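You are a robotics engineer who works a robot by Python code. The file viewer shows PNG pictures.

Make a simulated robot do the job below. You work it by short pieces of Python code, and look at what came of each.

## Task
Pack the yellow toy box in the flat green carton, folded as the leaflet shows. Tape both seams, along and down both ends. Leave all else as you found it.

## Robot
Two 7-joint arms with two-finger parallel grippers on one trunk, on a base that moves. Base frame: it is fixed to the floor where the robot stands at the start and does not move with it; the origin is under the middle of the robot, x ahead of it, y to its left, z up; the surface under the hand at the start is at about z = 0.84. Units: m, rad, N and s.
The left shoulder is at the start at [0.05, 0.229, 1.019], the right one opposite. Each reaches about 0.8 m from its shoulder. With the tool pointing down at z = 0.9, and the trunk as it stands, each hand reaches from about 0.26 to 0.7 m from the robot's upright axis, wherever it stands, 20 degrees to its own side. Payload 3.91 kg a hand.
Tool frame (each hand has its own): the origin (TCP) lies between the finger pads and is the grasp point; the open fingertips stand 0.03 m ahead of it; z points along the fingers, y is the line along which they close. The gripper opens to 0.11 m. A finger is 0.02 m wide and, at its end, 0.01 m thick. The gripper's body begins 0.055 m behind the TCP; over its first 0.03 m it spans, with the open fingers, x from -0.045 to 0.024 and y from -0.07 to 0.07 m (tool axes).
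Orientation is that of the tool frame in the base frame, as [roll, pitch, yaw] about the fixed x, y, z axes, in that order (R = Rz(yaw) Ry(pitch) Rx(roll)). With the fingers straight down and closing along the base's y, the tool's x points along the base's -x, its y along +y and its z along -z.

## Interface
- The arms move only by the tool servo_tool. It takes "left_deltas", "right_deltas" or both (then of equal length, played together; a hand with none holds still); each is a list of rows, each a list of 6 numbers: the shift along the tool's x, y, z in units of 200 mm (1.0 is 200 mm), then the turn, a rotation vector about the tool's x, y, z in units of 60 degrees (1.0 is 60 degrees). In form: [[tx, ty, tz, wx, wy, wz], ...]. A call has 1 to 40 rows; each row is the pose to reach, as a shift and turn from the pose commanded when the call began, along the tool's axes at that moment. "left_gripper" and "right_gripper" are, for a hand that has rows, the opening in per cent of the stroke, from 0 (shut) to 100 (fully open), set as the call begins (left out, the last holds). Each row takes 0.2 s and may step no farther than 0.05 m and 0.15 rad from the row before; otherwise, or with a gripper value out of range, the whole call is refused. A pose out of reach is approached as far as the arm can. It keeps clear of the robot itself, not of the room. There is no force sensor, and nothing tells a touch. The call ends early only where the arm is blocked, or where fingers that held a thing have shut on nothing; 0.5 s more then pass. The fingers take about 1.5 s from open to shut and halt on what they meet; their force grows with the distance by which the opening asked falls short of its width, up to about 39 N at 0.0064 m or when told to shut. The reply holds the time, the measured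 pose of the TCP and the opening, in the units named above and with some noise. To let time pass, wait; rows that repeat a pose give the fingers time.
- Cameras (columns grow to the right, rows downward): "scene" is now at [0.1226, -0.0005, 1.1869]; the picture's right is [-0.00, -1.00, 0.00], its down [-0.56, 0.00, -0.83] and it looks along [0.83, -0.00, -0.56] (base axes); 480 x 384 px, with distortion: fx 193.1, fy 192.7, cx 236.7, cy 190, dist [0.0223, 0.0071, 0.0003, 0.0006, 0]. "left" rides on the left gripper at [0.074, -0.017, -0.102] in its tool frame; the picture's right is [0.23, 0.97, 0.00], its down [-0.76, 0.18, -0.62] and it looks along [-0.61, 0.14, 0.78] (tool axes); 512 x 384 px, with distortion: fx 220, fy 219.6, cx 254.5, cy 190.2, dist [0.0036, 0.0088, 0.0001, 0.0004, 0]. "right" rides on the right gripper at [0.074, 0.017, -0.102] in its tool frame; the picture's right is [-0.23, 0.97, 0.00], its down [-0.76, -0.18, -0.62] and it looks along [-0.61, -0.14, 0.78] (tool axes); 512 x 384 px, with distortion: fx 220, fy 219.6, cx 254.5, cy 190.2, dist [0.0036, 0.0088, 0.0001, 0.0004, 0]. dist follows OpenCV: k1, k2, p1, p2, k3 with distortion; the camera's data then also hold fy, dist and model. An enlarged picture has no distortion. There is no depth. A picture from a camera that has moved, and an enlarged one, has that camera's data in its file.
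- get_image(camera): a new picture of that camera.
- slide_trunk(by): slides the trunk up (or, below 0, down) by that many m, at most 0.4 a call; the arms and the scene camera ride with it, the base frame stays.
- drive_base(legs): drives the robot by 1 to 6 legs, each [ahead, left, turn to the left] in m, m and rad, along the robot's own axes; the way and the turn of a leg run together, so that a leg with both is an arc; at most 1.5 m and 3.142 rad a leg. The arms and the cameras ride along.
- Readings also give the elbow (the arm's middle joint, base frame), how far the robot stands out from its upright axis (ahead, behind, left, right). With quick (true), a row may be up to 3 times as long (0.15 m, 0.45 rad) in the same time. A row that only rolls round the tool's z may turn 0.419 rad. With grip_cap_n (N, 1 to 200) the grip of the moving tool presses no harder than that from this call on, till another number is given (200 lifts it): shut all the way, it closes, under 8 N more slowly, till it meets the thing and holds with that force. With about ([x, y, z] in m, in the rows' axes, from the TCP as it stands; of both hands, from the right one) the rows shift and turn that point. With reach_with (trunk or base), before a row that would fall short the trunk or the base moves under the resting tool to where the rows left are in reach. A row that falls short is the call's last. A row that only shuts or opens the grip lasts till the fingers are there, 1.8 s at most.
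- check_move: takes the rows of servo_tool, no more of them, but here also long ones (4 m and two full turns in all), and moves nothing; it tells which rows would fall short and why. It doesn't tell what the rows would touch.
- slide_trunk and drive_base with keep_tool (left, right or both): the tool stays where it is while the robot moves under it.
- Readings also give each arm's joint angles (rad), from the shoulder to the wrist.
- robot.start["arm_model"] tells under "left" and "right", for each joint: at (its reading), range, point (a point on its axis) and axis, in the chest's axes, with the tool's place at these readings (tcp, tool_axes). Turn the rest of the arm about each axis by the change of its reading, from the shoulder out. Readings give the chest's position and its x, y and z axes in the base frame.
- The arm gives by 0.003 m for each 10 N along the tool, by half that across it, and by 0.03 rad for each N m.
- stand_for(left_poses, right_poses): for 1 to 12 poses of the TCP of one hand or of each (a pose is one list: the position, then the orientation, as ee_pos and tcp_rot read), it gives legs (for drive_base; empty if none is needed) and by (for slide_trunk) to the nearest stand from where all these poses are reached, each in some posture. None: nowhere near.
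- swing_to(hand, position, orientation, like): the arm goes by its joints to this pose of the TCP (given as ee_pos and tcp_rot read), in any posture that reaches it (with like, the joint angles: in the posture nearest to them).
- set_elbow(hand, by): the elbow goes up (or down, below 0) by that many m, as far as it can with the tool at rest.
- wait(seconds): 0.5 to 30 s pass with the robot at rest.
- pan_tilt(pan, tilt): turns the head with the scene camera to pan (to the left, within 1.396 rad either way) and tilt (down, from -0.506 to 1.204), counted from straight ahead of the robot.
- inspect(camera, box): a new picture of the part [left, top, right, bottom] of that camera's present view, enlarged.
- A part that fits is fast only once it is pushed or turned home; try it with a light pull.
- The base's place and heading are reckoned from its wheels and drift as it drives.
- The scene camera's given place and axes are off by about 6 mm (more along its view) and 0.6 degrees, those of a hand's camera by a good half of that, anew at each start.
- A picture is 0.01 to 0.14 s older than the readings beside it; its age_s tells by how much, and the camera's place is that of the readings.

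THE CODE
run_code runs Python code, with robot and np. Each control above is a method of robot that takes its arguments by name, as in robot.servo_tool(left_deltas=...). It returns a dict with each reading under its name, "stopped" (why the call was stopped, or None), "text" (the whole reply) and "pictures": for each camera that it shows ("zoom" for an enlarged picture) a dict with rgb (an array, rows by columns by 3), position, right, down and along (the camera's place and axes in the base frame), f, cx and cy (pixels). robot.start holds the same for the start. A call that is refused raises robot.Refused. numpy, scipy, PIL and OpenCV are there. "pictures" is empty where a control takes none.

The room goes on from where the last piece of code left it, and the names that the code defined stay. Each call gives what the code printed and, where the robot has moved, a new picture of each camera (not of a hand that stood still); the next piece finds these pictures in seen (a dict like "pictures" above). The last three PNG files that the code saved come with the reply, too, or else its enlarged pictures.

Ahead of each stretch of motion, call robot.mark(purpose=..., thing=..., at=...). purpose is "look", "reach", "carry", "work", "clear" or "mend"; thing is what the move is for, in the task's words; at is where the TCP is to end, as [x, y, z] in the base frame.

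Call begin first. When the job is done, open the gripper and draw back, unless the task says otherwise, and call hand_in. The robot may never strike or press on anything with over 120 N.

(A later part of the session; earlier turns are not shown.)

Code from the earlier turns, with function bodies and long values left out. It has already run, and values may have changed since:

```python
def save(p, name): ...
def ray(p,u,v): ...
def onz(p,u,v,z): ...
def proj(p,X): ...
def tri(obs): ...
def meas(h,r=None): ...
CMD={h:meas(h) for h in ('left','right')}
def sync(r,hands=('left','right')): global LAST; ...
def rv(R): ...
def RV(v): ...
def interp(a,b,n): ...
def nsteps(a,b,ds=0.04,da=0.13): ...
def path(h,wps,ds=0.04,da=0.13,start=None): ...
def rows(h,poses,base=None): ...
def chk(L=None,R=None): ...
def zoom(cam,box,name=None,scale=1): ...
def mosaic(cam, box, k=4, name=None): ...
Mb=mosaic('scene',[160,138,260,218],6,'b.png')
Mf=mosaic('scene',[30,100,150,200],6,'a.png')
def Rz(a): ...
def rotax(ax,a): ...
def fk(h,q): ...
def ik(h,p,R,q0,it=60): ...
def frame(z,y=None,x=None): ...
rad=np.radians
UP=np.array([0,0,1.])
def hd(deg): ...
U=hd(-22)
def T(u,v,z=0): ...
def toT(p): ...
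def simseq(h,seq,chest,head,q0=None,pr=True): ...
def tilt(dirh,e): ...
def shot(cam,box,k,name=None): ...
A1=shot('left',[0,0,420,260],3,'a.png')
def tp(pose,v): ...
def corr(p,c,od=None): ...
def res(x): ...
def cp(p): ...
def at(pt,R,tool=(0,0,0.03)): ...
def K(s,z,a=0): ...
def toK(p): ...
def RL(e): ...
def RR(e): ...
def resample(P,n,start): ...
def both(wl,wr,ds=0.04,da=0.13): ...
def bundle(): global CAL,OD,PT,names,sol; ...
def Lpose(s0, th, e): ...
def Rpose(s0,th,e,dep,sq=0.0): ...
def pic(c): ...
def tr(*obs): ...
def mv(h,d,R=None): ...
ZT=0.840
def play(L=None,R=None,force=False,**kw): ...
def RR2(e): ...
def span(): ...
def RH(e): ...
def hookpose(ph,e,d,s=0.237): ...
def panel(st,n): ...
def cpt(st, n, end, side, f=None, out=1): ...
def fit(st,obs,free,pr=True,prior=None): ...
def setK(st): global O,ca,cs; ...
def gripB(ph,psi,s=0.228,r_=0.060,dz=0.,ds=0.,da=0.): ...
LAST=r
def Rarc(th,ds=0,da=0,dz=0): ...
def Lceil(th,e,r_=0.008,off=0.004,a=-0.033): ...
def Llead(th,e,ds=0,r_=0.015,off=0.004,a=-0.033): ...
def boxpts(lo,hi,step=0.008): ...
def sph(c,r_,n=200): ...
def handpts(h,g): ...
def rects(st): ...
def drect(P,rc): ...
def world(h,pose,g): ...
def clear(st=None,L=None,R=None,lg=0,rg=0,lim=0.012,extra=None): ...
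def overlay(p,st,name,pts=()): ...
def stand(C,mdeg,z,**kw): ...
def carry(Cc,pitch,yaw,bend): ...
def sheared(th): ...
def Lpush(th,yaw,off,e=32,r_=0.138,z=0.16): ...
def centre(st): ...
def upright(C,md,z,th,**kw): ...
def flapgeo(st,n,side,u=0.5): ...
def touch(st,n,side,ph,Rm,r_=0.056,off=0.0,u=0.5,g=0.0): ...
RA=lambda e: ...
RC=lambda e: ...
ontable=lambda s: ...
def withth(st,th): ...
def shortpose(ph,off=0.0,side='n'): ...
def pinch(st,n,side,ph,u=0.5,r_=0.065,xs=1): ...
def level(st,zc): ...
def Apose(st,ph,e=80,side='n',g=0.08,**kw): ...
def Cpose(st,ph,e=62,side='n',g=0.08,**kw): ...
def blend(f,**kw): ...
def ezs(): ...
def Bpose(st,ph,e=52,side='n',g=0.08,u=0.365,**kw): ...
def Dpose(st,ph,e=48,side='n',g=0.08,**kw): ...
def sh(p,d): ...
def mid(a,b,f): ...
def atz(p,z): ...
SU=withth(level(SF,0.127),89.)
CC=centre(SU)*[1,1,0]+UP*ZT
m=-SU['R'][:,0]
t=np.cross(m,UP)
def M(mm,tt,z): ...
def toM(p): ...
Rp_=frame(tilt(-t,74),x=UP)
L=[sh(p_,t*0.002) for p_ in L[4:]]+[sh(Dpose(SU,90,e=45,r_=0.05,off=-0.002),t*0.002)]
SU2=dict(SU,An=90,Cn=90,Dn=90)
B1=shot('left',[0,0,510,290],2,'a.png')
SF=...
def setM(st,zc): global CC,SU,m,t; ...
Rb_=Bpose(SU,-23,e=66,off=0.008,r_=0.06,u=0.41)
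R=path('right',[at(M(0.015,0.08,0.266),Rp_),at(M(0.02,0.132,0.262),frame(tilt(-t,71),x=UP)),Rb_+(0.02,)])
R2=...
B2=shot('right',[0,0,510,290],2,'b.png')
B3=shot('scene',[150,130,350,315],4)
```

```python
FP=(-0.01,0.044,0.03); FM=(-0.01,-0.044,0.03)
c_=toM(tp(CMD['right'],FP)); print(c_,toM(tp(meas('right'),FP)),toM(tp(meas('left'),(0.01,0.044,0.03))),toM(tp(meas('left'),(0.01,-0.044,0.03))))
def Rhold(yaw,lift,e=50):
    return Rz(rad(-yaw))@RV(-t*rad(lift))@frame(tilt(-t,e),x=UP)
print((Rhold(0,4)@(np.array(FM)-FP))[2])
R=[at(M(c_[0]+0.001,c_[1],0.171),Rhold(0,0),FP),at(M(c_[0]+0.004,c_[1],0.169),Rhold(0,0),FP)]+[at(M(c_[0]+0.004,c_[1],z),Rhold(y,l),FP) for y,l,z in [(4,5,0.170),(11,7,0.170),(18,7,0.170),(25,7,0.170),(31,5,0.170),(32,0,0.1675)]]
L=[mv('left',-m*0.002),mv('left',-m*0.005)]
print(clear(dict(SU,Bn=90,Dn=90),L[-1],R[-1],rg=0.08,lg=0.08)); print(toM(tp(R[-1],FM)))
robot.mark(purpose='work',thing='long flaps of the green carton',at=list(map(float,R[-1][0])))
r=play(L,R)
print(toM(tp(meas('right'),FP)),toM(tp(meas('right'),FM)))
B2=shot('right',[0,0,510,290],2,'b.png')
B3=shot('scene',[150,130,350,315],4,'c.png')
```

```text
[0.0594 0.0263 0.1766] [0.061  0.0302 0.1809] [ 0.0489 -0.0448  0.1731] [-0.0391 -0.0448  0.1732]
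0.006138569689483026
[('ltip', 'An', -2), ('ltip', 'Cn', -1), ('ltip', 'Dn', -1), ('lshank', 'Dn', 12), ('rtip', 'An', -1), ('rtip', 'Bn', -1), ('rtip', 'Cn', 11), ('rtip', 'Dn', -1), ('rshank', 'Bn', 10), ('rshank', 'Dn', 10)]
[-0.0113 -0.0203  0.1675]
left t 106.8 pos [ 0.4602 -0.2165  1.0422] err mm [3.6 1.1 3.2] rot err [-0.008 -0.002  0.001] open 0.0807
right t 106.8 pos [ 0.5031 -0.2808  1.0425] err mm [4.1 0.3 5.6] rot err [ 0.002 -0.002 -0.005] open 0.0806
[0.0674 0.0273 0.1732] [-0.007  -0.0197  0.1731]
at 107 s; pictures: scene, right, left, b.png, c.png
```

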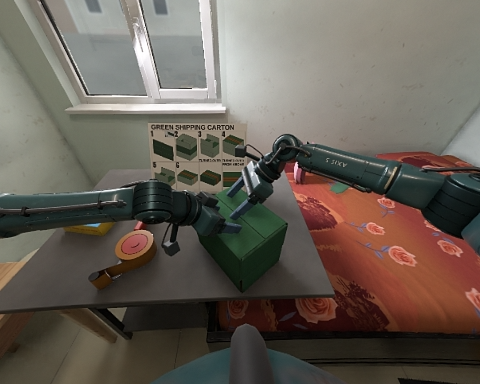

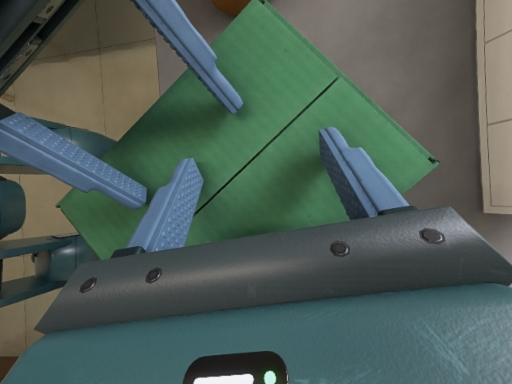

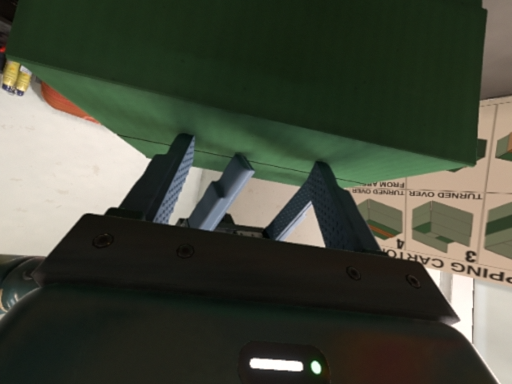

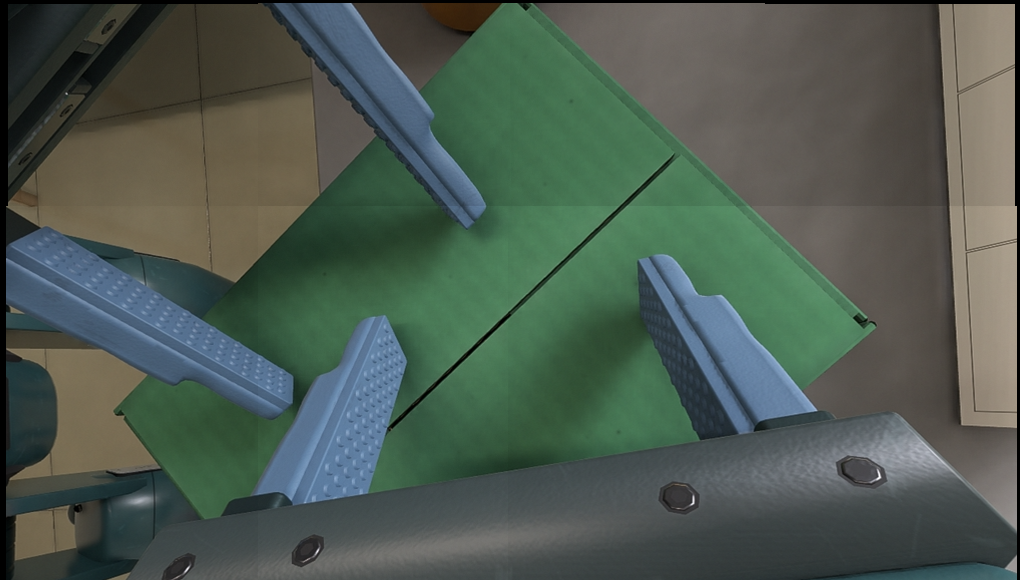

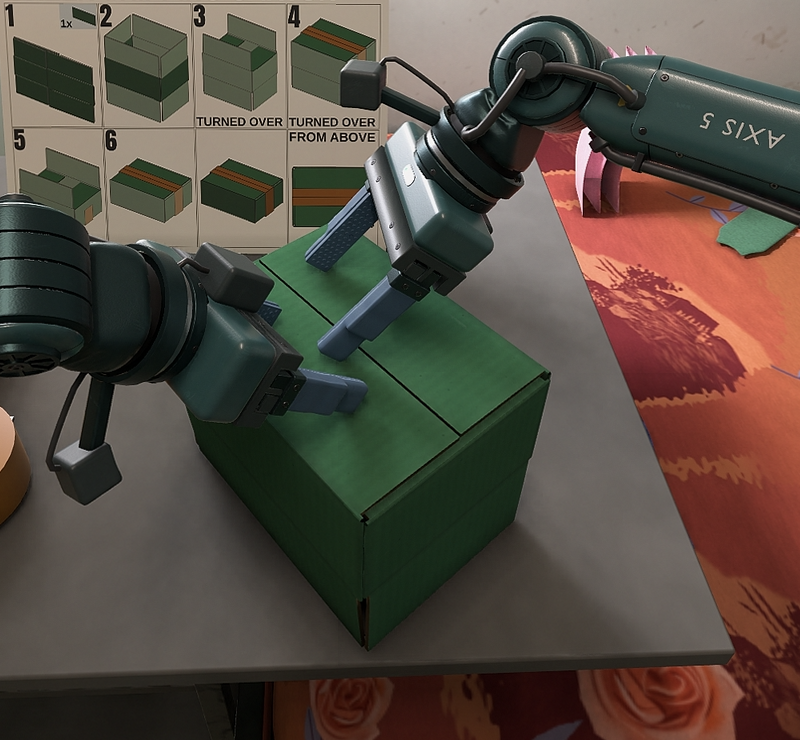

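```python
ZC=0.126
SF=fit(dict(SU,Dn=90,Bn=90,An=90,Cn=90,th=90.),[(B2,674,154,('D',1,'n',1)),(B2,677,157,('B',0,'n',1)),(B2,114,412,('D',0,'n')),(B2,877,326,('B',0,'n')),(B3,459,436,('D',0,'n',1)),(B3,461,434,('B',1,'n',1)),(B3,359,648,('D',0,'f',1)),(B3,514,521,('C',0,'f',1)),(B3,199,449,('D',1,'f',1)),(B3,551,373,('B',1,'n')),(B3,362,520,('D',0,'n'))],['th'],prior=ontable)
print(toM(centre(SF))); setM(SF,0.126)
hu=Rz(rad(-4))@U
Rg=frame(tilt(hu,77),x=-hu)
hov=(T(0.62,0.27,0.125),Rg)
L=path('left',[mv('left',UP*0.025-t*0.02),hov])
robot.mark(purpose='reach',thing='tape dispenser',at=list(map(float,T(0.635,0.27,0.033))))
r=play(L,lg=60)
D1=shot('left',[60,0,460,260],3,'a.png')
D3=shot('scene',[70,190,190,300],6,'b.png')
B3=shot('scene',[150,130,350,315],4); overlay(B3,SU,'c.png')
```

```text
res [1.  7.3 1.4 4.3 2.2 2.1 3.1 1.1 3.8 1.6 1.2]
{'th': np.float64(90.581)} p [ 0.5596 -0.1639  0.9672] rpy [ -89.9611   -0.0284 -164.1833]
[ 0.0015 -0.0039  0.1273]
left t 109.4 pos [0.6776 0.0176 0.965 ] err mm [ 1.6 -0.5  0. ] rot err [-0.002  0.002 -0.004] open 0.0657
at 109 s; pictures: scene, left, a.png, b.png, c.png
```

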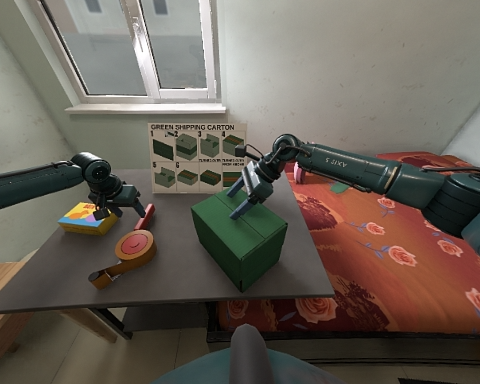

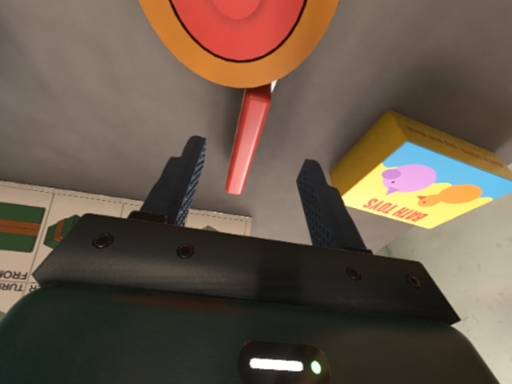

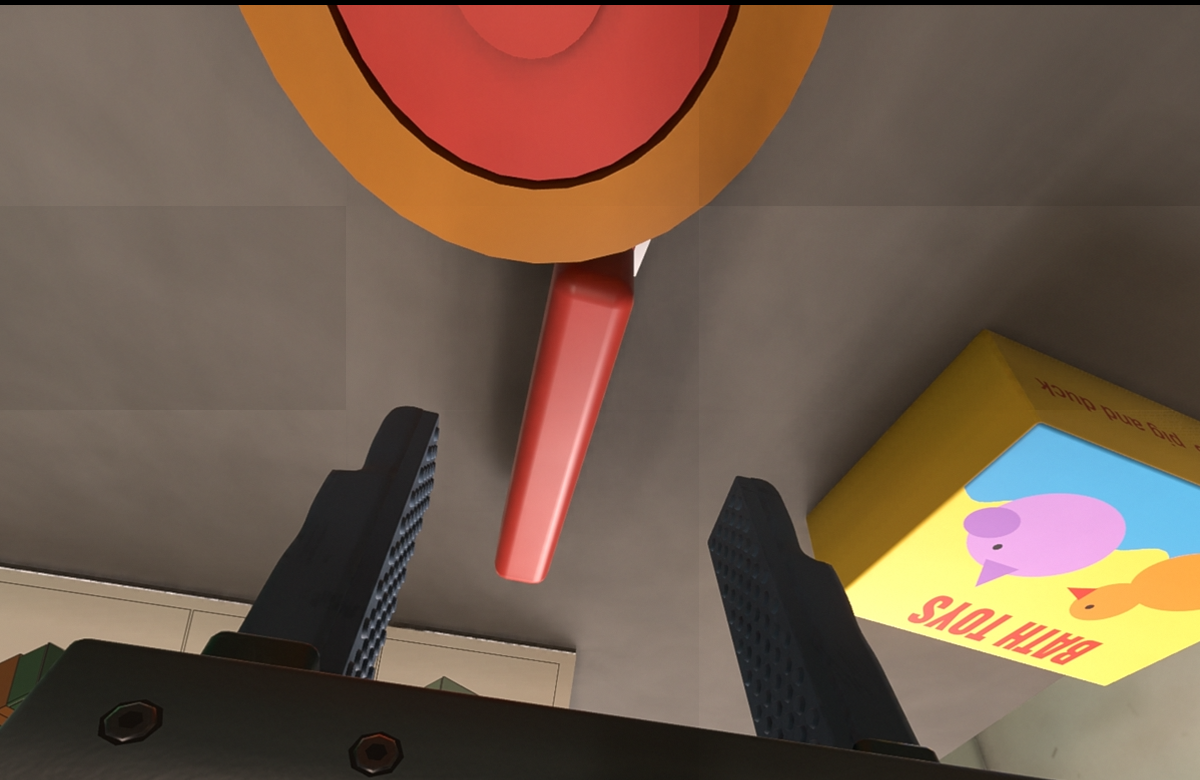

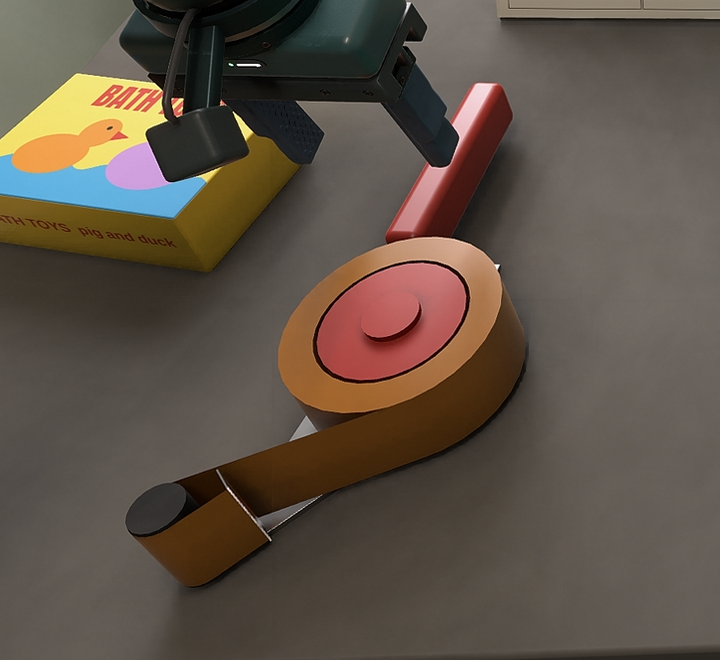

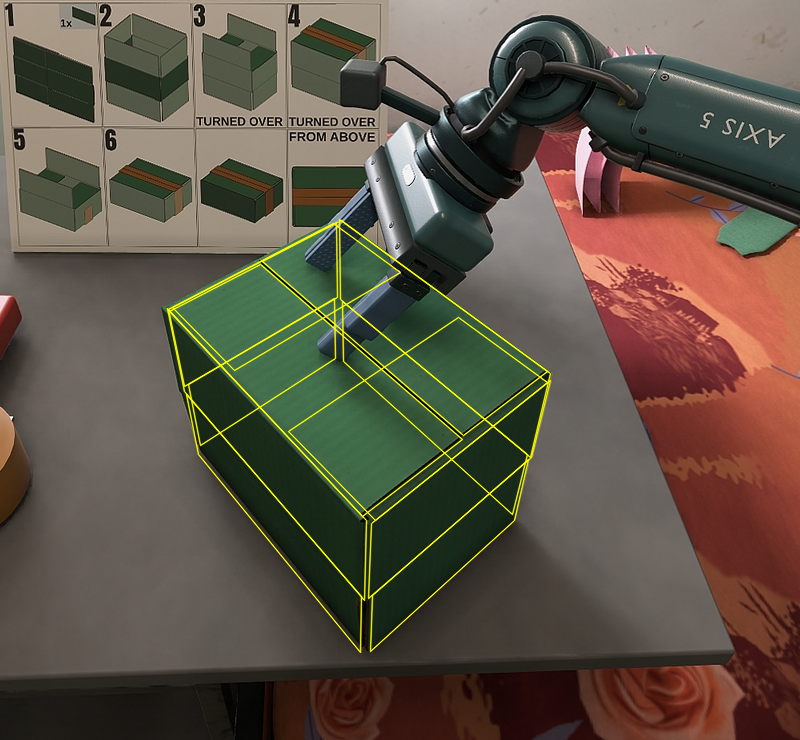

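```python
DP={}
for n,o in [('hend',[(D1,520,580),(D3,486,85),(Mf,533,54),(Mb,517,116)]),('hnear',[(D1,595,292),(A1,843,586),(D3,400,233)]),
 ('roller',[(Mb,174,337),(Mf,141,441),(A1,1078,318),(D3,156,509)]),('blade',[(Mb,240,345),(Mf,255,427),(A1,1009,326),(D3,223,489)]),('bladeback',[(A1,1018,353),(D3,217,469),(Mf,224,402)]),('bladebot',[(Mf,327,515),(A1,976,291),(D3,271,540)]),('hub',[(A1,849,497),(D3,391,314),(Mf,444,244)]),
 ('toyBN',[(D1,986,329),(D3,209,271)]),('toyTN',[(D1,1038,423),(D3,175,217)]),('toyTF',[(D1,1106,686),(D3,77,73),(Mb,160,41)]),('toyBR',[(D1,806,515),(Mb,332,158),(A1,951,683)])]:
    X,e=tr(*o); DP[n]=X; print(n,toT(X),e)
zt=DP['hnear'][2]
for uv in [(555,283),(633,297),(496,570),(546,577)]: print(uv,toT(onz(cp(D1),*uv,zt-0.003)))
for uv in [(1047,322),(1109,313),(1082,288),(1072,348)]: print('roller rim',toT(onz(cp(A1),*uv,DP['roller'][2])))
for uv in [(738,487),(961,478),(850,390),(848,580)]: print('roll rim',toT(onz(cp(A1),*uv,ZT+0.054)))
for p_,uv,z in [(A1,(1009,326),0.055),(D3,(222,487),0.055),(Mb,(240,345),0.055),(A1,(976,291),0.004),(D3,(271,540),0.004)]: print('blade',toT(onz(cp(p_),*uv,ZT+z)))
```

```text
hend [0.7342 0.259  0.045 ] 1.0
hnear [0.6092 0.2661 0.0473] 3.6
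roller [0.4466 0.3152 0.056 ] 1.0
blade [0.4578 0.2912 0.0495] 2.1
bladeback [0.4656 0.2979 0.0544] 0.8
bladebot [0.4562 0.2886 0.005 ] 1.2
hub [0.5471 0.2469 0.0572] 0.7
toyBN [0.6197 0.3951 0.0076] 0.4
toyTN [0.617  0.3906 0.0586] 0.6
toyTF [0.7522 0.5274 0.0483] 0.9
toyBR [0.7192 0.38   0.0015] 1.5
(555, 283) [0.6091 0.2581 0.0443]
(633, 297) [0.6092 0.2783 0.0443]
(496, 570) [0.731  0.2488 0.0443]
(546, 577) [0.7312 0.2688 0.0443]
roller rim [0.4507 0.3026 0.056 ]
roller rim [0.4425 0.3254 0.056 ]
roller rim [0.4358 0.31   0.056 ]
roller rim [0.4586 0.3177 0.056 ]
roll rim [0.5534 0.1935 0.054 ]
roll rim [0.5275 0.2972 0.054 ]
roll rim [0.4952 0.2329 0.054 ]
roll rim [0.5994 0.2617 0.054 ]
blade [0.4555 0.2886 0.055 ]
blade [0.4569 0.2908 0.055 ]
blade [0.4525 0.287  0.055 ]
blade [0.4566 0.2883 0.004 ]
blade [0.4571 0.2889 0.004 ]
at 109 s; pictures: none, as the robot has not moved
```

```python
hu=Rz(rad(-4.2))@U
DH=(T(0.4466,0.3147,0.0295),np.stack([np.cross(hu,UP),hu,UP],1))   # the dispenser's home
GH=(T(0.626,0.2669,0.036),frame(tilt(hu,77),x=-hu))
def rel(a,b): return (a[1].T@(b[0]-a[0]),a[1].T@b[1])
def comp(a,b): return (a[0]+a[1]@b[0],a[1]@b[1])
def inv(a): return (-a[1].T@a[0],a[1].T)
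HD=rel(DH,GH); print(HD[0])
BL=np.array([0.0252,0.0118,0]); RR_=0.012
def Dp(mm,z,be,tt=0.0): return (M(mm,tt,z),np.stack([-m,UP,-t],1)@Rz(rad(be)))
def DL(*a,**k): return comp(Dp(*a,**k),HD)
def cyl(c,r_,n=40): return np.array([[c[0]+r_*np.cos(a),c[1]+r_*np.sin(a),z] for a in np.arange(n)*2*np.pi/n for z in np.linspace(-.027,.027,5)])
DPTS=dict(roller=cyl((0,0),RR_,24),roll=cyl((0.06,0.105),0.054),blade=cyl(BL,0.0002,2),handle=boxpts([0.024,0.163,-.017],[0.045,0.291,.017]))
def dclear(st,d,R=None,rg=0.08,lim=0.012): return clear(st,comp(d,HD),R,lg=0.02,rg=rg,lim=lim,extra={'left':{k:d[0]+v@d[1].T for k,v in DPTS.items()}})
robot.mark(purpose='reach',thing='tape dispenser',at=list(map(float,GH[0])))
r=play(path('left',[GH],ds=0.03),lg=40)
r=play([GH],lg=0); g0=meas('left'); D0=shot('left',[60,0,460,260],3,'a.png')
robot.mark(purpose='carry',thing='tape dispenser',at=list(map(float,DL(-0.15,0.125,-35)[0])))
r=play(path('left',[sh(GH,UP*0.06-U*0.01)],ds=0.025))
D1=shot('left',[60,0,460,260],3,'b.png')
D3=shot('scene',[50,180,190,300],5); d=comp(meas('left'),inv(rel(DH,g0))); overlay(D3,None,'c.png',[tp(d,x) for x in ([0,0,.0265],BL+[0,0,.025],BL-[0,0,.025],[0.06,0.105,0.028])])
for be in (-15,-30,-45):
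    print(be,dclear(SU,Dp(-0.126,0.125,be),CMD['right']))
    print(chk(L=path('left',[DL(-0.05,0.16,10,-0.2),DL(-0.17,0.14,be,-0.08),DL(-0.15,0.125,be),DL(-0.125,0.125,be)],ds=0.05,da=0.15))[:300])
```

```text
[0.0345 0.1824 0.0065]
left t 110.3 pos [0.6812 0.0133 0.8756] err mm [ 0.8  0.3 -0.4] rot err [-0.002  0.002 -0.001] open 0.0436
left t 111.1 pos [0.6816 0.0132 0.8759] err mm [ 1.2  0.2 -0.1] rot err [-0.001 -0.002 -0.002] open 0.022
left t 112.3 pos [0.6724 0.0154 0.9343] err mm [ 1.3 -1.3 -1.7] rot err [-0.005 -0.008 -0.002] open 0.022
-15 [('lroller', 'C', 1), ('rtip', 'An', -1), ('rtip', 'Bn', -1), ('rtip', 'Cn', 11), ('rtip', 'Dn', -1), ('rshank', 'Bn', 11), ('rshank', 'Dn', 11)]
left hand would fall short: row 9, 10, 11, 12, 13, 14, 15, 16, 17, 18, 19, 20 (row 9: joint 4 at its end (1 is at the shoulder); short by 0.011 m and 0.035 rad; another posture of the arm reaches the last pose; with reach_with the robot looks for a place from which the rows are in reach)
-30 [('lroller', 'C', 1), ('rtip', 'An', -1), ('rtip', 'Bn', -1), ('rtip', 'Cn', 11), ('rtip', 'Dn', -1), ('rshank', 'Bn', 11), ('rshank', 'Dn', 11)]
left hand would fall short: row 9, 10, 11, 12, 13, 14, 15, 16, 17, 18, 19, 20, 21 (row 9: joint 4 at its end (1 is at the shoulder); short by 0.011 m and 0.035 rad; another posture of the arm reaches the last pose; with reach_with the robot looks for a place from which the rows are in reach)
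-45 [('lroller', 'C', 1), ('rtip', 'An', -1), ('rtip', 'Bn', -1), ('rtip', 'Cn', 11), ('rtip', 'Dn', -1), ('rshank', 'Bn', 11), ('rshank', 'Dn', 11)]
left hand would fall short: row 9, 10, 11, 12, 13, 14, 15, 16, 17, 18, 19, 20, 21, 22 (row 9: joint 4 at its end (1 is at the shoulder); short by 0.011 m and 0.035 rad; another posture of the arm reaches the last pose; with reach_with the robot looks for a place from which the rows are in reach)
at 112 s; pictures: scene, left, a.png, b.png, c.png
```

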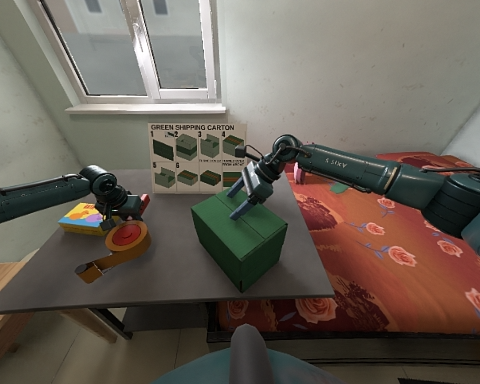

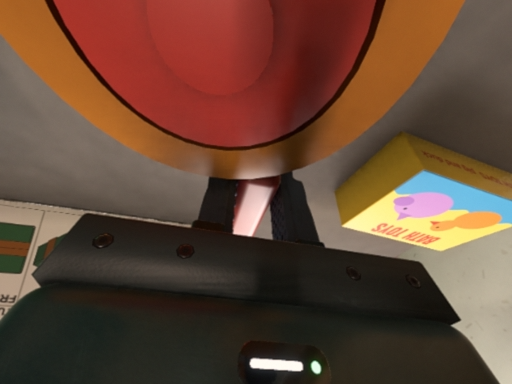

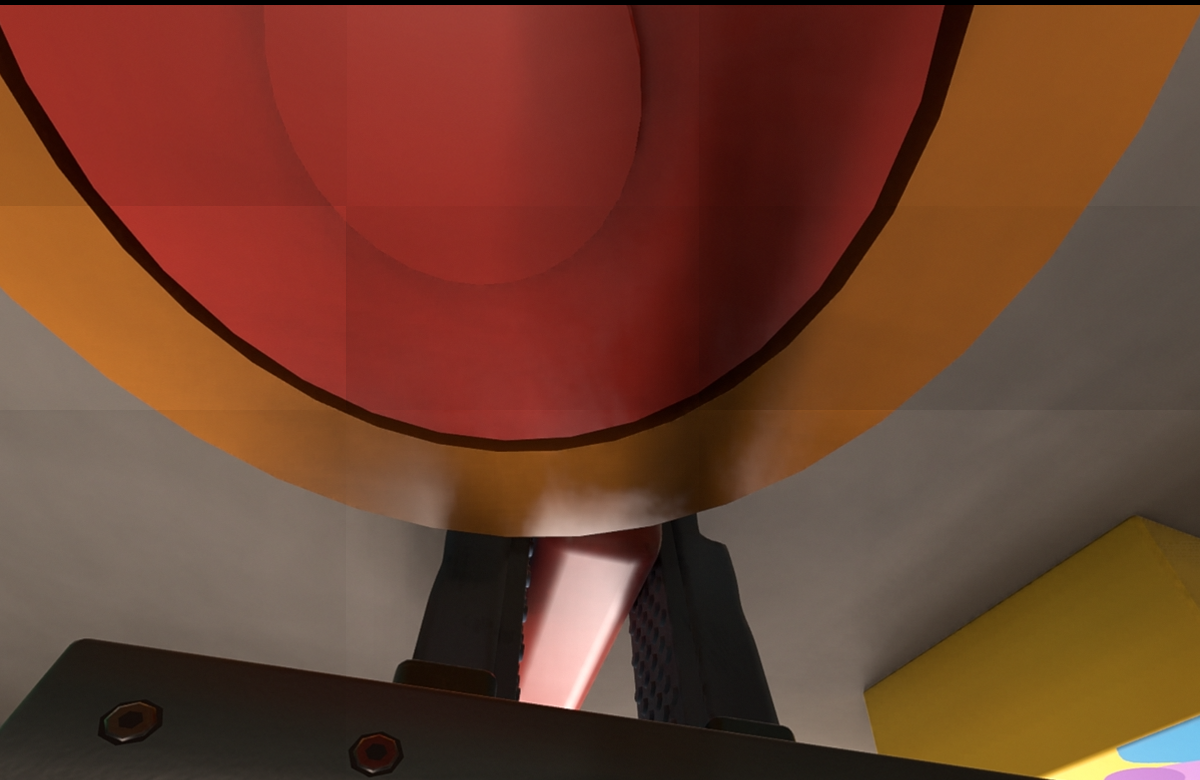

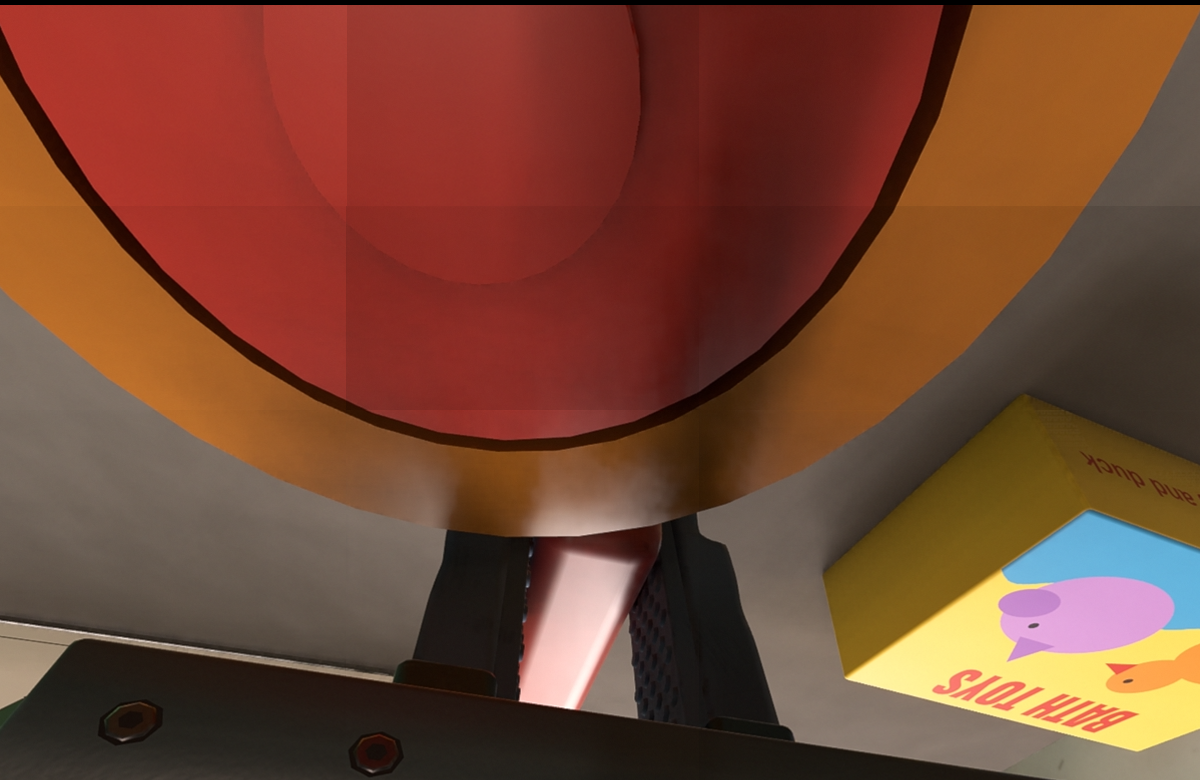

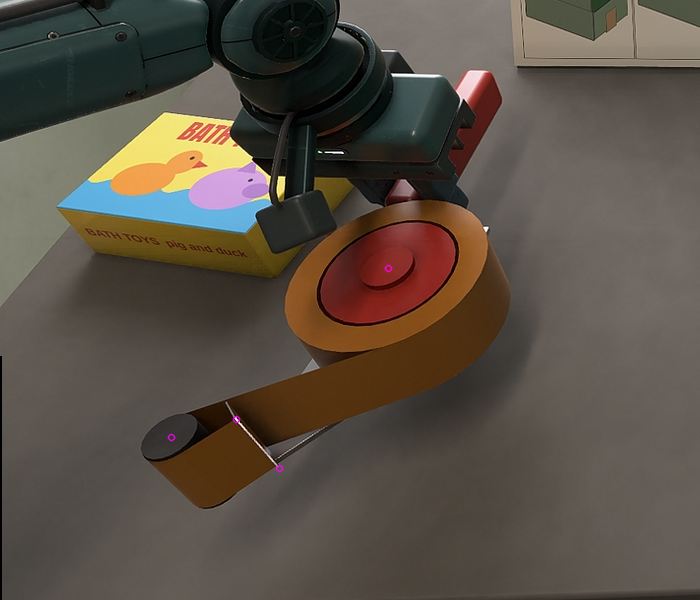

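```python
HD=rel(DH,g0)
def upath(wps,ds=0.04,da=0.13):
    a=comp(CMD['left'],inv(HD)); out=[]
    for w in wps:
        d=w[2] if len(w)>2 else ds; w=w[:2]
        n=max(nsteps(a,w,d,da),nsteps(comp(a,HD),comp(w,HD),0.04,da)); out+=interp(a,w,n); a=w
    return out
def hands(P): return [comp(p,HD) for p in P]
for be in (-15,-25,-35,-45):
    P=upath([Dp(0.0,0.2,12,-0.15),Dp(-0.11,0.205,be/2,-0.06),Dp(-0.145,0.19,be,-0.01),Dp(-0.14,0.125,be),Dp(-0.12,0.125,be),Dp(-0.12,0.185,be),Dp(-0.06,0.185,-5)],ds=0.05,da=0.15)
    print(be,len(P),chk(L=hands(P))[:300])
for i,d in enumerate(P):
    c=[x for x in dclear(SU,d,CMD['right']) if x[0][0]=='l']
    if c: print(i,c)
```

```text
-15 28 left hand would fall short: row 13, 14, 15, 16, 17, 18, 19, 20 (row 13: joint 4 at its end (1 is at the shoulder); short by 0.019 m and 0.035 rad; another posture of the arm reaches the last pose; with reach_with the robot looks for a place from which the rows are in reach)
-25 30 left hand would fall short: row 13, 14, 15, 16, 17, 18, 19, 20, 21 (row 13: joint 4 at its end (1 is at the shoulder); short by 0.013 m and 0.017 rad; another posture of the arm reaches the last pose; with reach_with the robot looks for a place from which the rows are in reach)
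-35 30 left hand would fall short: row 13, 14, 15, 16, 17, 18, 19, 20, 21, 22 (row 13: joint 4 at its end (1 is at the shoulder); short by 0.019 m and 0.035 rad; another posture of the arm reaches the last pose; with reach_with the robot looks for a place from which the rows are in reach)
-45 32 left hand would fall short: row 13, 14, 15, 16, 17, 18, 19, 20, 21, 22 (row 13: joint 4 at its end (1 is at the shoulder); short by 0.021 m and 0.052 rad; another posture of the arm reaches the last pose; with reach_with the robot looks for a place from which the rows are in reach)
24 [('lroller', 'C', -2)]
25 [('lroller', 'Bn', 9), ('lroller', 'C', -2), ('lroller', 'Cn', 2), ('lroller', 'Dn', 8)]
26 [('lroller', 'Bn', 6), ('lroller', 'C', 5), ('lroller', 'Cn', 5), ('lroller', 'Dn', 4)]
27 [('lroller', 'Bn', 0), ('lroller', 'C', 3), ('lroller', 'Cn', 3), ('lroller', 'Dn', -1)]
28 [('lroller', 'Bn', -1), ('lroller', 'C', 9), ('lroller', 'Cn', 3), ('lroller', 'Dn', -1)]
29 [('lroller', 'Bn', -1), ('lroller', 'Cn', 3), ('lroller', 'Dn', -1)]
30 [('lroller', 'Bn', -1), ('lroller', 'Cn', 3), ('lroller', 'Dn', -1), ('lroller', 'rbody', 20)]
31 [('lroller', 'Bn', -1), ('lroller', 'Cn', 3), ('lroller', 'Dn', -1), ('lroller', 'rshank', 16), ('lroll', 'rbody', 8)]
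at 112 s; pictures: scene
```

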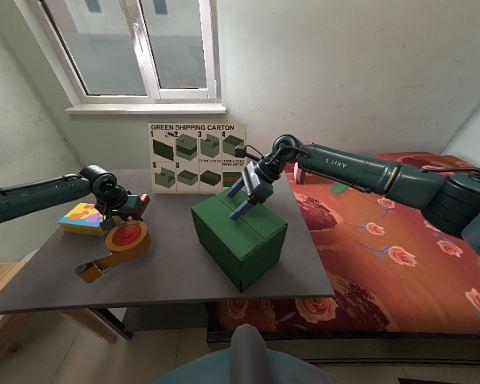

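```python
def yw(d,g_): return (d[0],Rz(rad(g_))@d[1])
BE=-40
P=upath([yw(Dp(0.0,0.2,12,-0.14),-25),yw(Dp(-0.11,0.205,-15,-0.06),-22),yw(Dp(-0.152,0.18,-32,-0.012),-10),Dp(-0.14,0.122,BE)],ds=0.045,da=0.145)
print(len(P),chk(L=hands(P+[Dp(-0.118,0.122,BE),Dp(-0.118,0.185,BE),Dp(-0.065,0.18,-15)])))
for i,d in enumerate(P):
    c=[x for x in dclear(SU,d,CMD['right'],lim=0.015) if x[0][0]=='l']
    if c: print(i,c)
robot.mark(purpose='carry',thing='tape dispenser',at=list(map(float,hands(P)[-1][0])))
r=play(hands(P)); print(LAST['left_joint angles'])
def dmeas(): return comp(meas('left'),inv(HD))
def dmarks(): d=dmeas(); return [tp(d,x) for x in ([0,0,.0265],BL+[0,0,.025],BL-[0,0,.025],[0.06,0.105,0.028])]
def dstate():
    d=dmeas(); Rm=np.stack([-m,UP,-t],1).T@d[1]
    print('roller',toM(d[0]),'beta %.1f'%np.degrees(np.arctan2(Rm[1,0],Rm[0,0])),'axis tilt',np.degrees(Rm[:2,2]),'open',LAST['left_opening'])
dstate()
B3=shot('scene',[150,150,390,350],4); overlay(B3,None,'c.png',dmarks())
```

```text
25 every row is in reach
18 [('lroller', 'Dn', 14)]
19 [('lroller', 'C', 13), ('lroller', 'Cn', 13), ('lroller', 'Dn', 13)]
24 [('lroller', 'C', 15)]
left t 117.9 pos [ 0.2047 -0.3408  1.0818] err mm [2.8 0.4 1. ] rot err [-0.001  0.015  0.001] open 0.022
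[1.033, 0.136, -1.941, 2.112, 2.234, 1.096, -2.108]
roller [-0.139  -0.0002  0.1209] beta -39.1 axis tilt [0.0824 0.1748] open 0.022
at 118 s; pictures: scene, left, c.png
```

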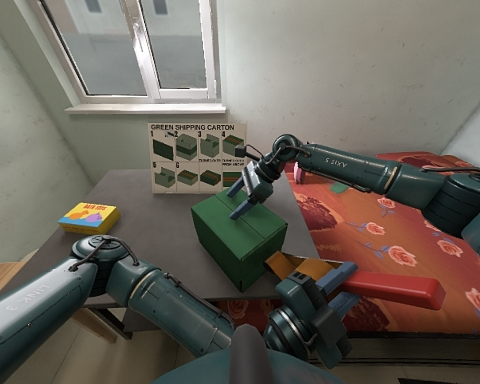

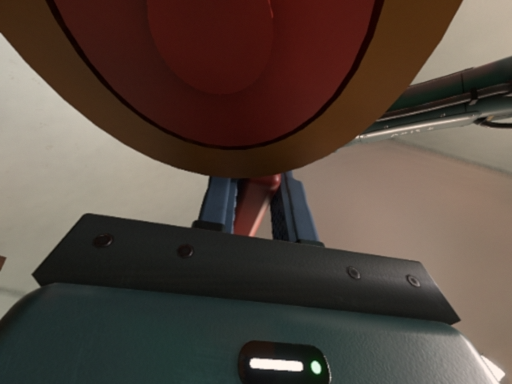

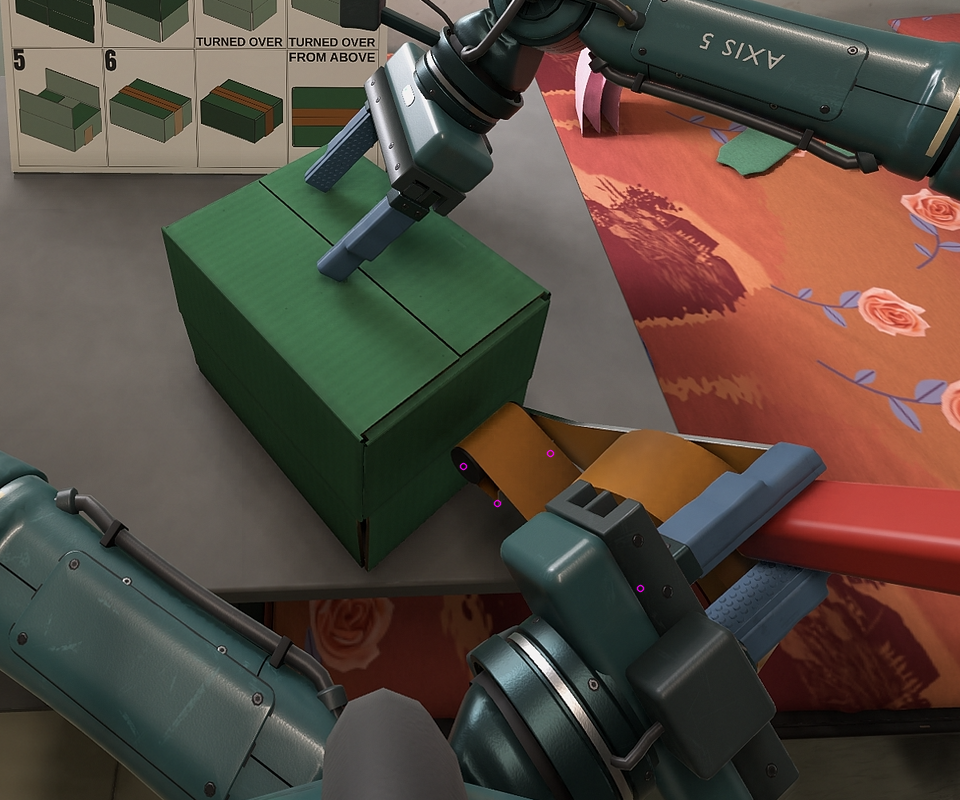

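```python
MW=0.113; TOP=0.174; RCN=0.005
def Dforce(mm,z,be,nang,N=9.,Tn=3.5):
    n=np.array([np.sin(rad(nang)),np.cos(rad(nang))]); tau=np.array([n[1],-n[0]])
    la=rad(be-10.7); p_=np.array([np.cos(la),-np.sin(la)])
    d=-(0.17*np.eye(2)+1.04*np.outer(p_,p_))@(N*n-Tn*tau)/1000
    return Dp(mm+d[0],z+d[1],be)
def wall0(dep,be,**k): return Dforce(-MW-RR_,TOP-dep,be,-90,**k)
def edge0(a,be,**k): return Dforce(-MW+RCN+(RR_+RCN)*np.sin(rad(a)),TOP-RCN+(RR_+RCN)*np.cos(rad(a)),be,a,**k)
def top(mm,be,**k): return Dforce(mm,TOP+RR_,be,0,**k)
def edge1(a,be,**k): return Dforce(MW-RCN+(RR_+RCN)*np.sin(rad(a)),TOP-RCN+(RR_+RCN)*np.cos(rad(a)),be,a,**k)
def wall1(dep,be,**k): return Dforce(MW+RR_,TOP-dep,be,90,**k)
ch=np.array(LAST['chest position']); hh=LAST['robot x, y, heading'][2]
full=[wall0(0.05,-40),wall0(0.005,-35),edge0(0,-25),top(-0.065,-15),top(0,15),top(0.05,35),top(0.1,50),wall1(0.005,60),wall1(0.05,60),wall1(0.075,35)]
simseq('left',[(str(i),)+p_ for i,p_ in enumerate(hands(full))],ch,hh)
print(chk(L=hands(upath(full,0.05,0.15))[:40]))
P=[Dp(-0.131,0.123,BE),wall0(0.051,BE,N=2,Tn=0),wall0(0.051,BE,Tn=0),wall0(0.051,BE,Tn=0),wall0(0.045,BE),wall0(0.035,BE+1),wall0(0.025,BE+2),wall0(0.015,BE+4)]
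robot.mark(purpose='work',thing='tape on the first seam',at=list(map(float,hands(full)[-2][0])))
r=play(hands(P)); dstate(); print('cmd',toM(P[-1][0]))
B3=shot('scene',[220,215,320,305],6); overlay(B3,None,'c.png',dmarks())
B4=shot('scene',[150,150,390,350],4); overlay(B4,SU,'b.png')
```

```text
left 0            q [ 0.9   0.24 -1.78  2.14  2.23  0.91 -2.23] err 0.000/0.000 margin 0.37/0.37 elbow [0.35 0.22 0.21] wrist [ 0.24 -0.06  0.22]
left 1            q [ 1.08  0.23 -1.76  2.25  2.42  1.03 -2.18] err 0.000/0.000 margin 0.26/0.26 elbow [0.38 0.21 0.26] wrist [ 0.25 -0.06  0.27]
left 2            q [ 1.16  0.3  -1.7   2.29  2.49  1.02 -1.99] err 0.000/0.000 margin 0.22/0.22 elbow [0.39 0.23 0.28] wrist [ 0.27 -0.04  0.3 ]
left 3            q [ 1.27  0.5  -1.67  2.29  2.49  0.89 -1.65] err 0.000/0.000 margin 0.22/0.21 elbow [0.38 0.29 0.32] wrist [ 0.32 -0.    0.31]
left 4            q [ 1.36  0.8  -1.59  2.08  2.35  0.55 -0.77] err 0.000/0.000 margin 0.44/0.27 elbow [0.34 0.37 0.36] wrist [0.43 0.08 0.33]
left 5            q [ 1.18  0.84 -1.35  1.78  2.    0.26 -0.09] err 0.000/0.000 margin 0.73/0.57 elbow [0.32 0.38 0.32] wrist [0.51 0.15 0.32]
left 6            q [ 1.19  0.79 -1.34  1.45  1.02  0.23  1.17] err 0.000/0.000 margin 1.07/0.89 elbow [0.33 0.37 0.32] wrist [0.58 0.2  0.29]
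left 7            q [ 1.22  0.74 -1.43  1.26  0.85  0.33  1.56] err 0.000/0.000 margin 1.13/1.13 elbow [0.34 0.36 0.33] wrist [0.6  0.22 0.27]
left 8            q [ 1.11  0.69 -1.36  1.18  0.73  0.39  1.59] err 0.000/0.000 margin 1.09/1.09 elbow [0.34 0.34 0.3 ] wrist [0.6  0.22 0.23]
left 9            q [ 0.89  0.71 -1.07  1.45  0.59  0.26  1.12] err 0.000/0.000 margin 1.06/1.06 elbow [0.31 0.35 0.26] wrist [0.56 0.18 0.24]
every row is in reach
left t 120.0 pos [ 0.2313 -0.3313  1.1354] err mm [-0.8  1.3  0.7] rot err [-0.007  0.032 -0.005] open 0.022
roller [-0.122  -0.001   0.1625] beta -34.1 axis tilt [-0.3067  0.0828] open 0.022
cmd [-0.1173  0.      0.1662]
at 120 s; pictures: scene, left, c.png, b.png
```

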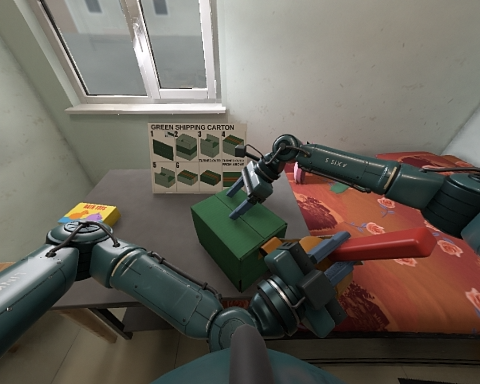

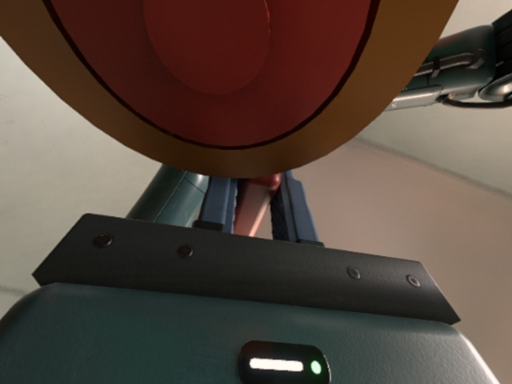

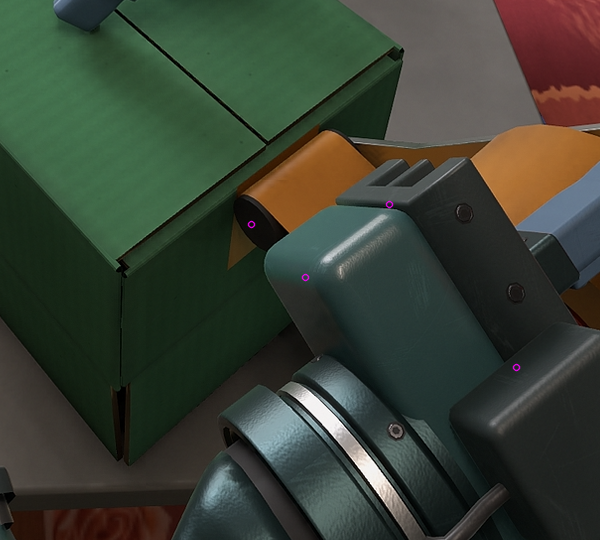

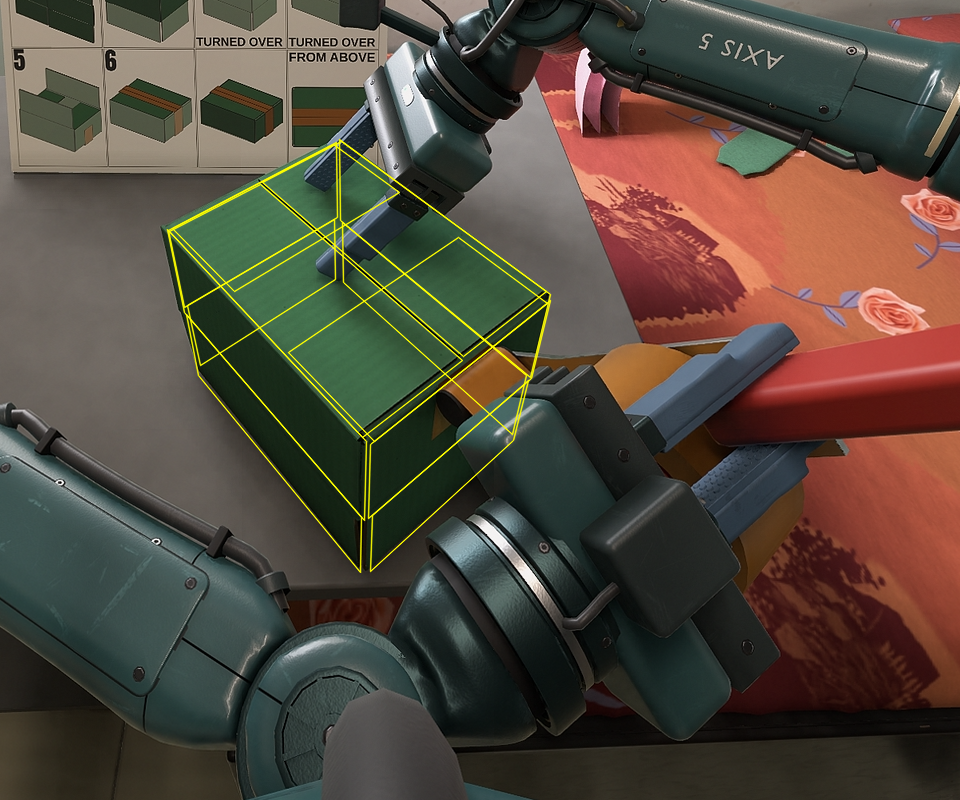

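```python
P=[wall0(0.006,-34,Tn=2.5),edge0(-65,-32,Tn=2.5),edge0(-42,-30,Tn=2.5),edge0(-20,-28,Tn=2.5),edge0(0,-26,Tn=2.5),top(-0.095,-23,Tn=2.5),top(-0.08,-19,Tn=2.5),top(-0.063,-16,Tn=2.5)]
print([x for x in dclear(SU,P[-1],CMD['right'],lim=0.012) if x[1][0]=='r'])
r=play(hands(P)); dstate(); print('cmd',toM(P[-1][0]))
B3=shot('scene',[210,200,320,300],6); overlay(B3,None,'c.png',dmarks())
B2=shot('right',[0,0,510,384],2,'b.png')
```

```text
[('lroller', 'rshank', 20)]
left t 122.2 pos [ 0.3373 -0.3035  1.191 ] err mm [4.1 0.5 0.4] rot err [ 0.002 -0.014  0.002] open 0.022
roller [-0.0579  0.0008  0.1852] beta -16.8 axis tilt [ 0.1248 -0.128 ] open 0.022
cmd [-0.0643  0.      0.1836]
at 122 s; pictures: scene, left, c.png, b.png
```

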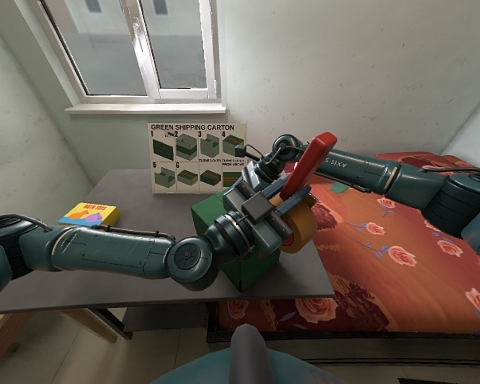

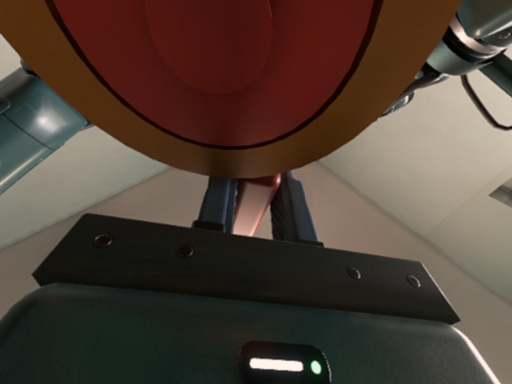

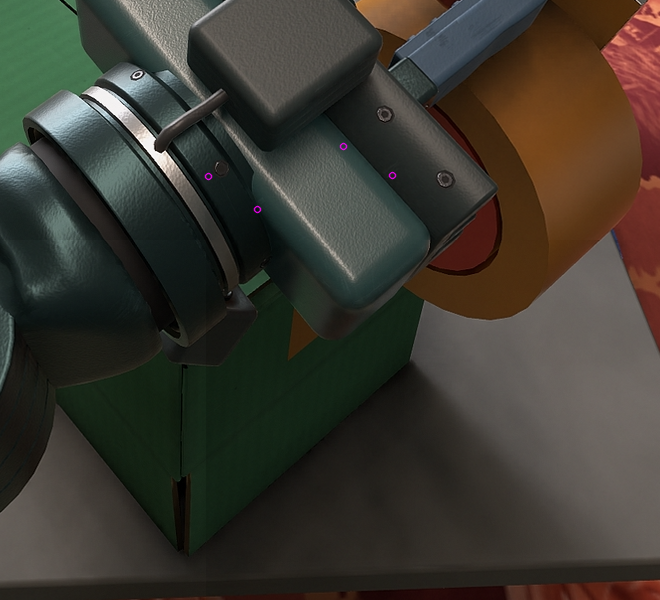

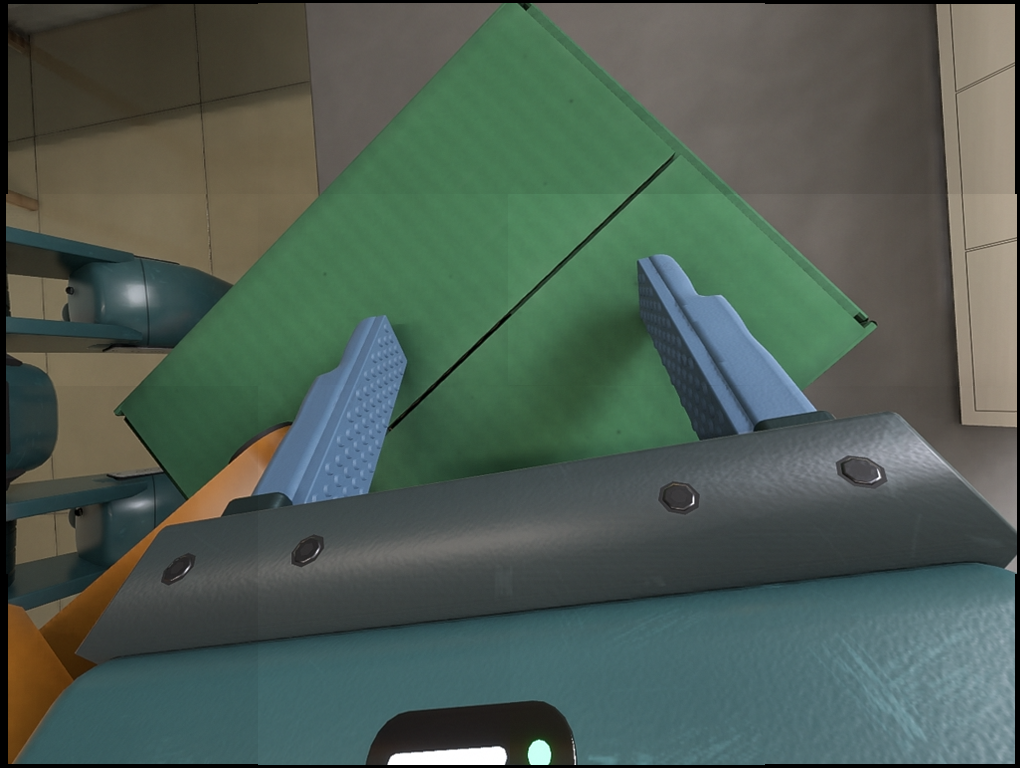

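```python
FC=(-0.01,0,0.03)
h2=at(M(0.035,0.063,TOP-0.007),Rhold(8,0,52),FC)
R=path('right',[mv('right',UP*0.016+m*0.004)+(0.016,),sh(h2,UP*0.018),h2+(0.01,)])
P=[top(mm,be,Tn=2,N=10) for mm,be in [(-0.045,-10),(-0.025,-3),(-0.005,4),(0.015,11),(0.035,18),(0.055,25),(0.073,32),(0.09,39),(0.102,45)]]
for d in P+[wall1(0.01,58),wall1(0.05,58),wall1(0.05,30)]: print([x for x in dclear(SU,d,h2,lim=0.012) if x[0][0]=='l' and (x[0]!='lroller' or x[1][0]=='r')],end=' ')
robot.mark(purpose='reach',thing='green carton',at=list(map(float,h2[0])))
r=play([mv('left',-UP*0.0015)],R)
print(toM(tp(meas('right'),FC)))
shot('right',[0,0,510,300],2,'a.png')
robot.mark(purpose='work',thing='tape on the first seam',at=list(map(float,hands([wall1(0.05,58)])[0][0])))
r=play(hands(P)); dstate(); print('cmd',toM(P[-1][0]))
B3=shot('scene',[160,160,320,300],5); overlay(B3,None,'c.png',dmarks())
B2=shot('right',[0,0,510,300],2,'b.png')
```

```text
[] [('lroller', 'rtip', 14)] [('lroller', 'rtip', 14)] [('lroller', 'rtip', 17)] [] [] [] [] [] [] [('lblade', 'A', 4)] [('lblade', 'A', 9)] left t 124.1 pos [ 0.3345 -0.3032  1.1901] err mm [1.3 0.8 1. ] rot err [ 0.002 -0.02   0.002] open 0.022
right t 124.1 pos [ 0.5322 -0.3328  1.0439] err mm [ 3.2 -1.2  7.1] rot err [ 0.004  0.001 -0.012] open 0.0802
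[0.0379 0.065  0.1741]
left t 126.4 pos [ 0.6846 -0.2033  1.1748] err mm [3.4 2.1 1.2] rot err [-0.014  0.026 -0.006] open 0.022
roller [ 0.108  -0.0008  0.1844] beta 46.7 axis tilt [-0.3292 -0.3732] open 0.022
cmd [ 0.1086 -0.      0.18  ]
at 126 s; pictures: scene, right, left, a.png, c.png, b.png
```

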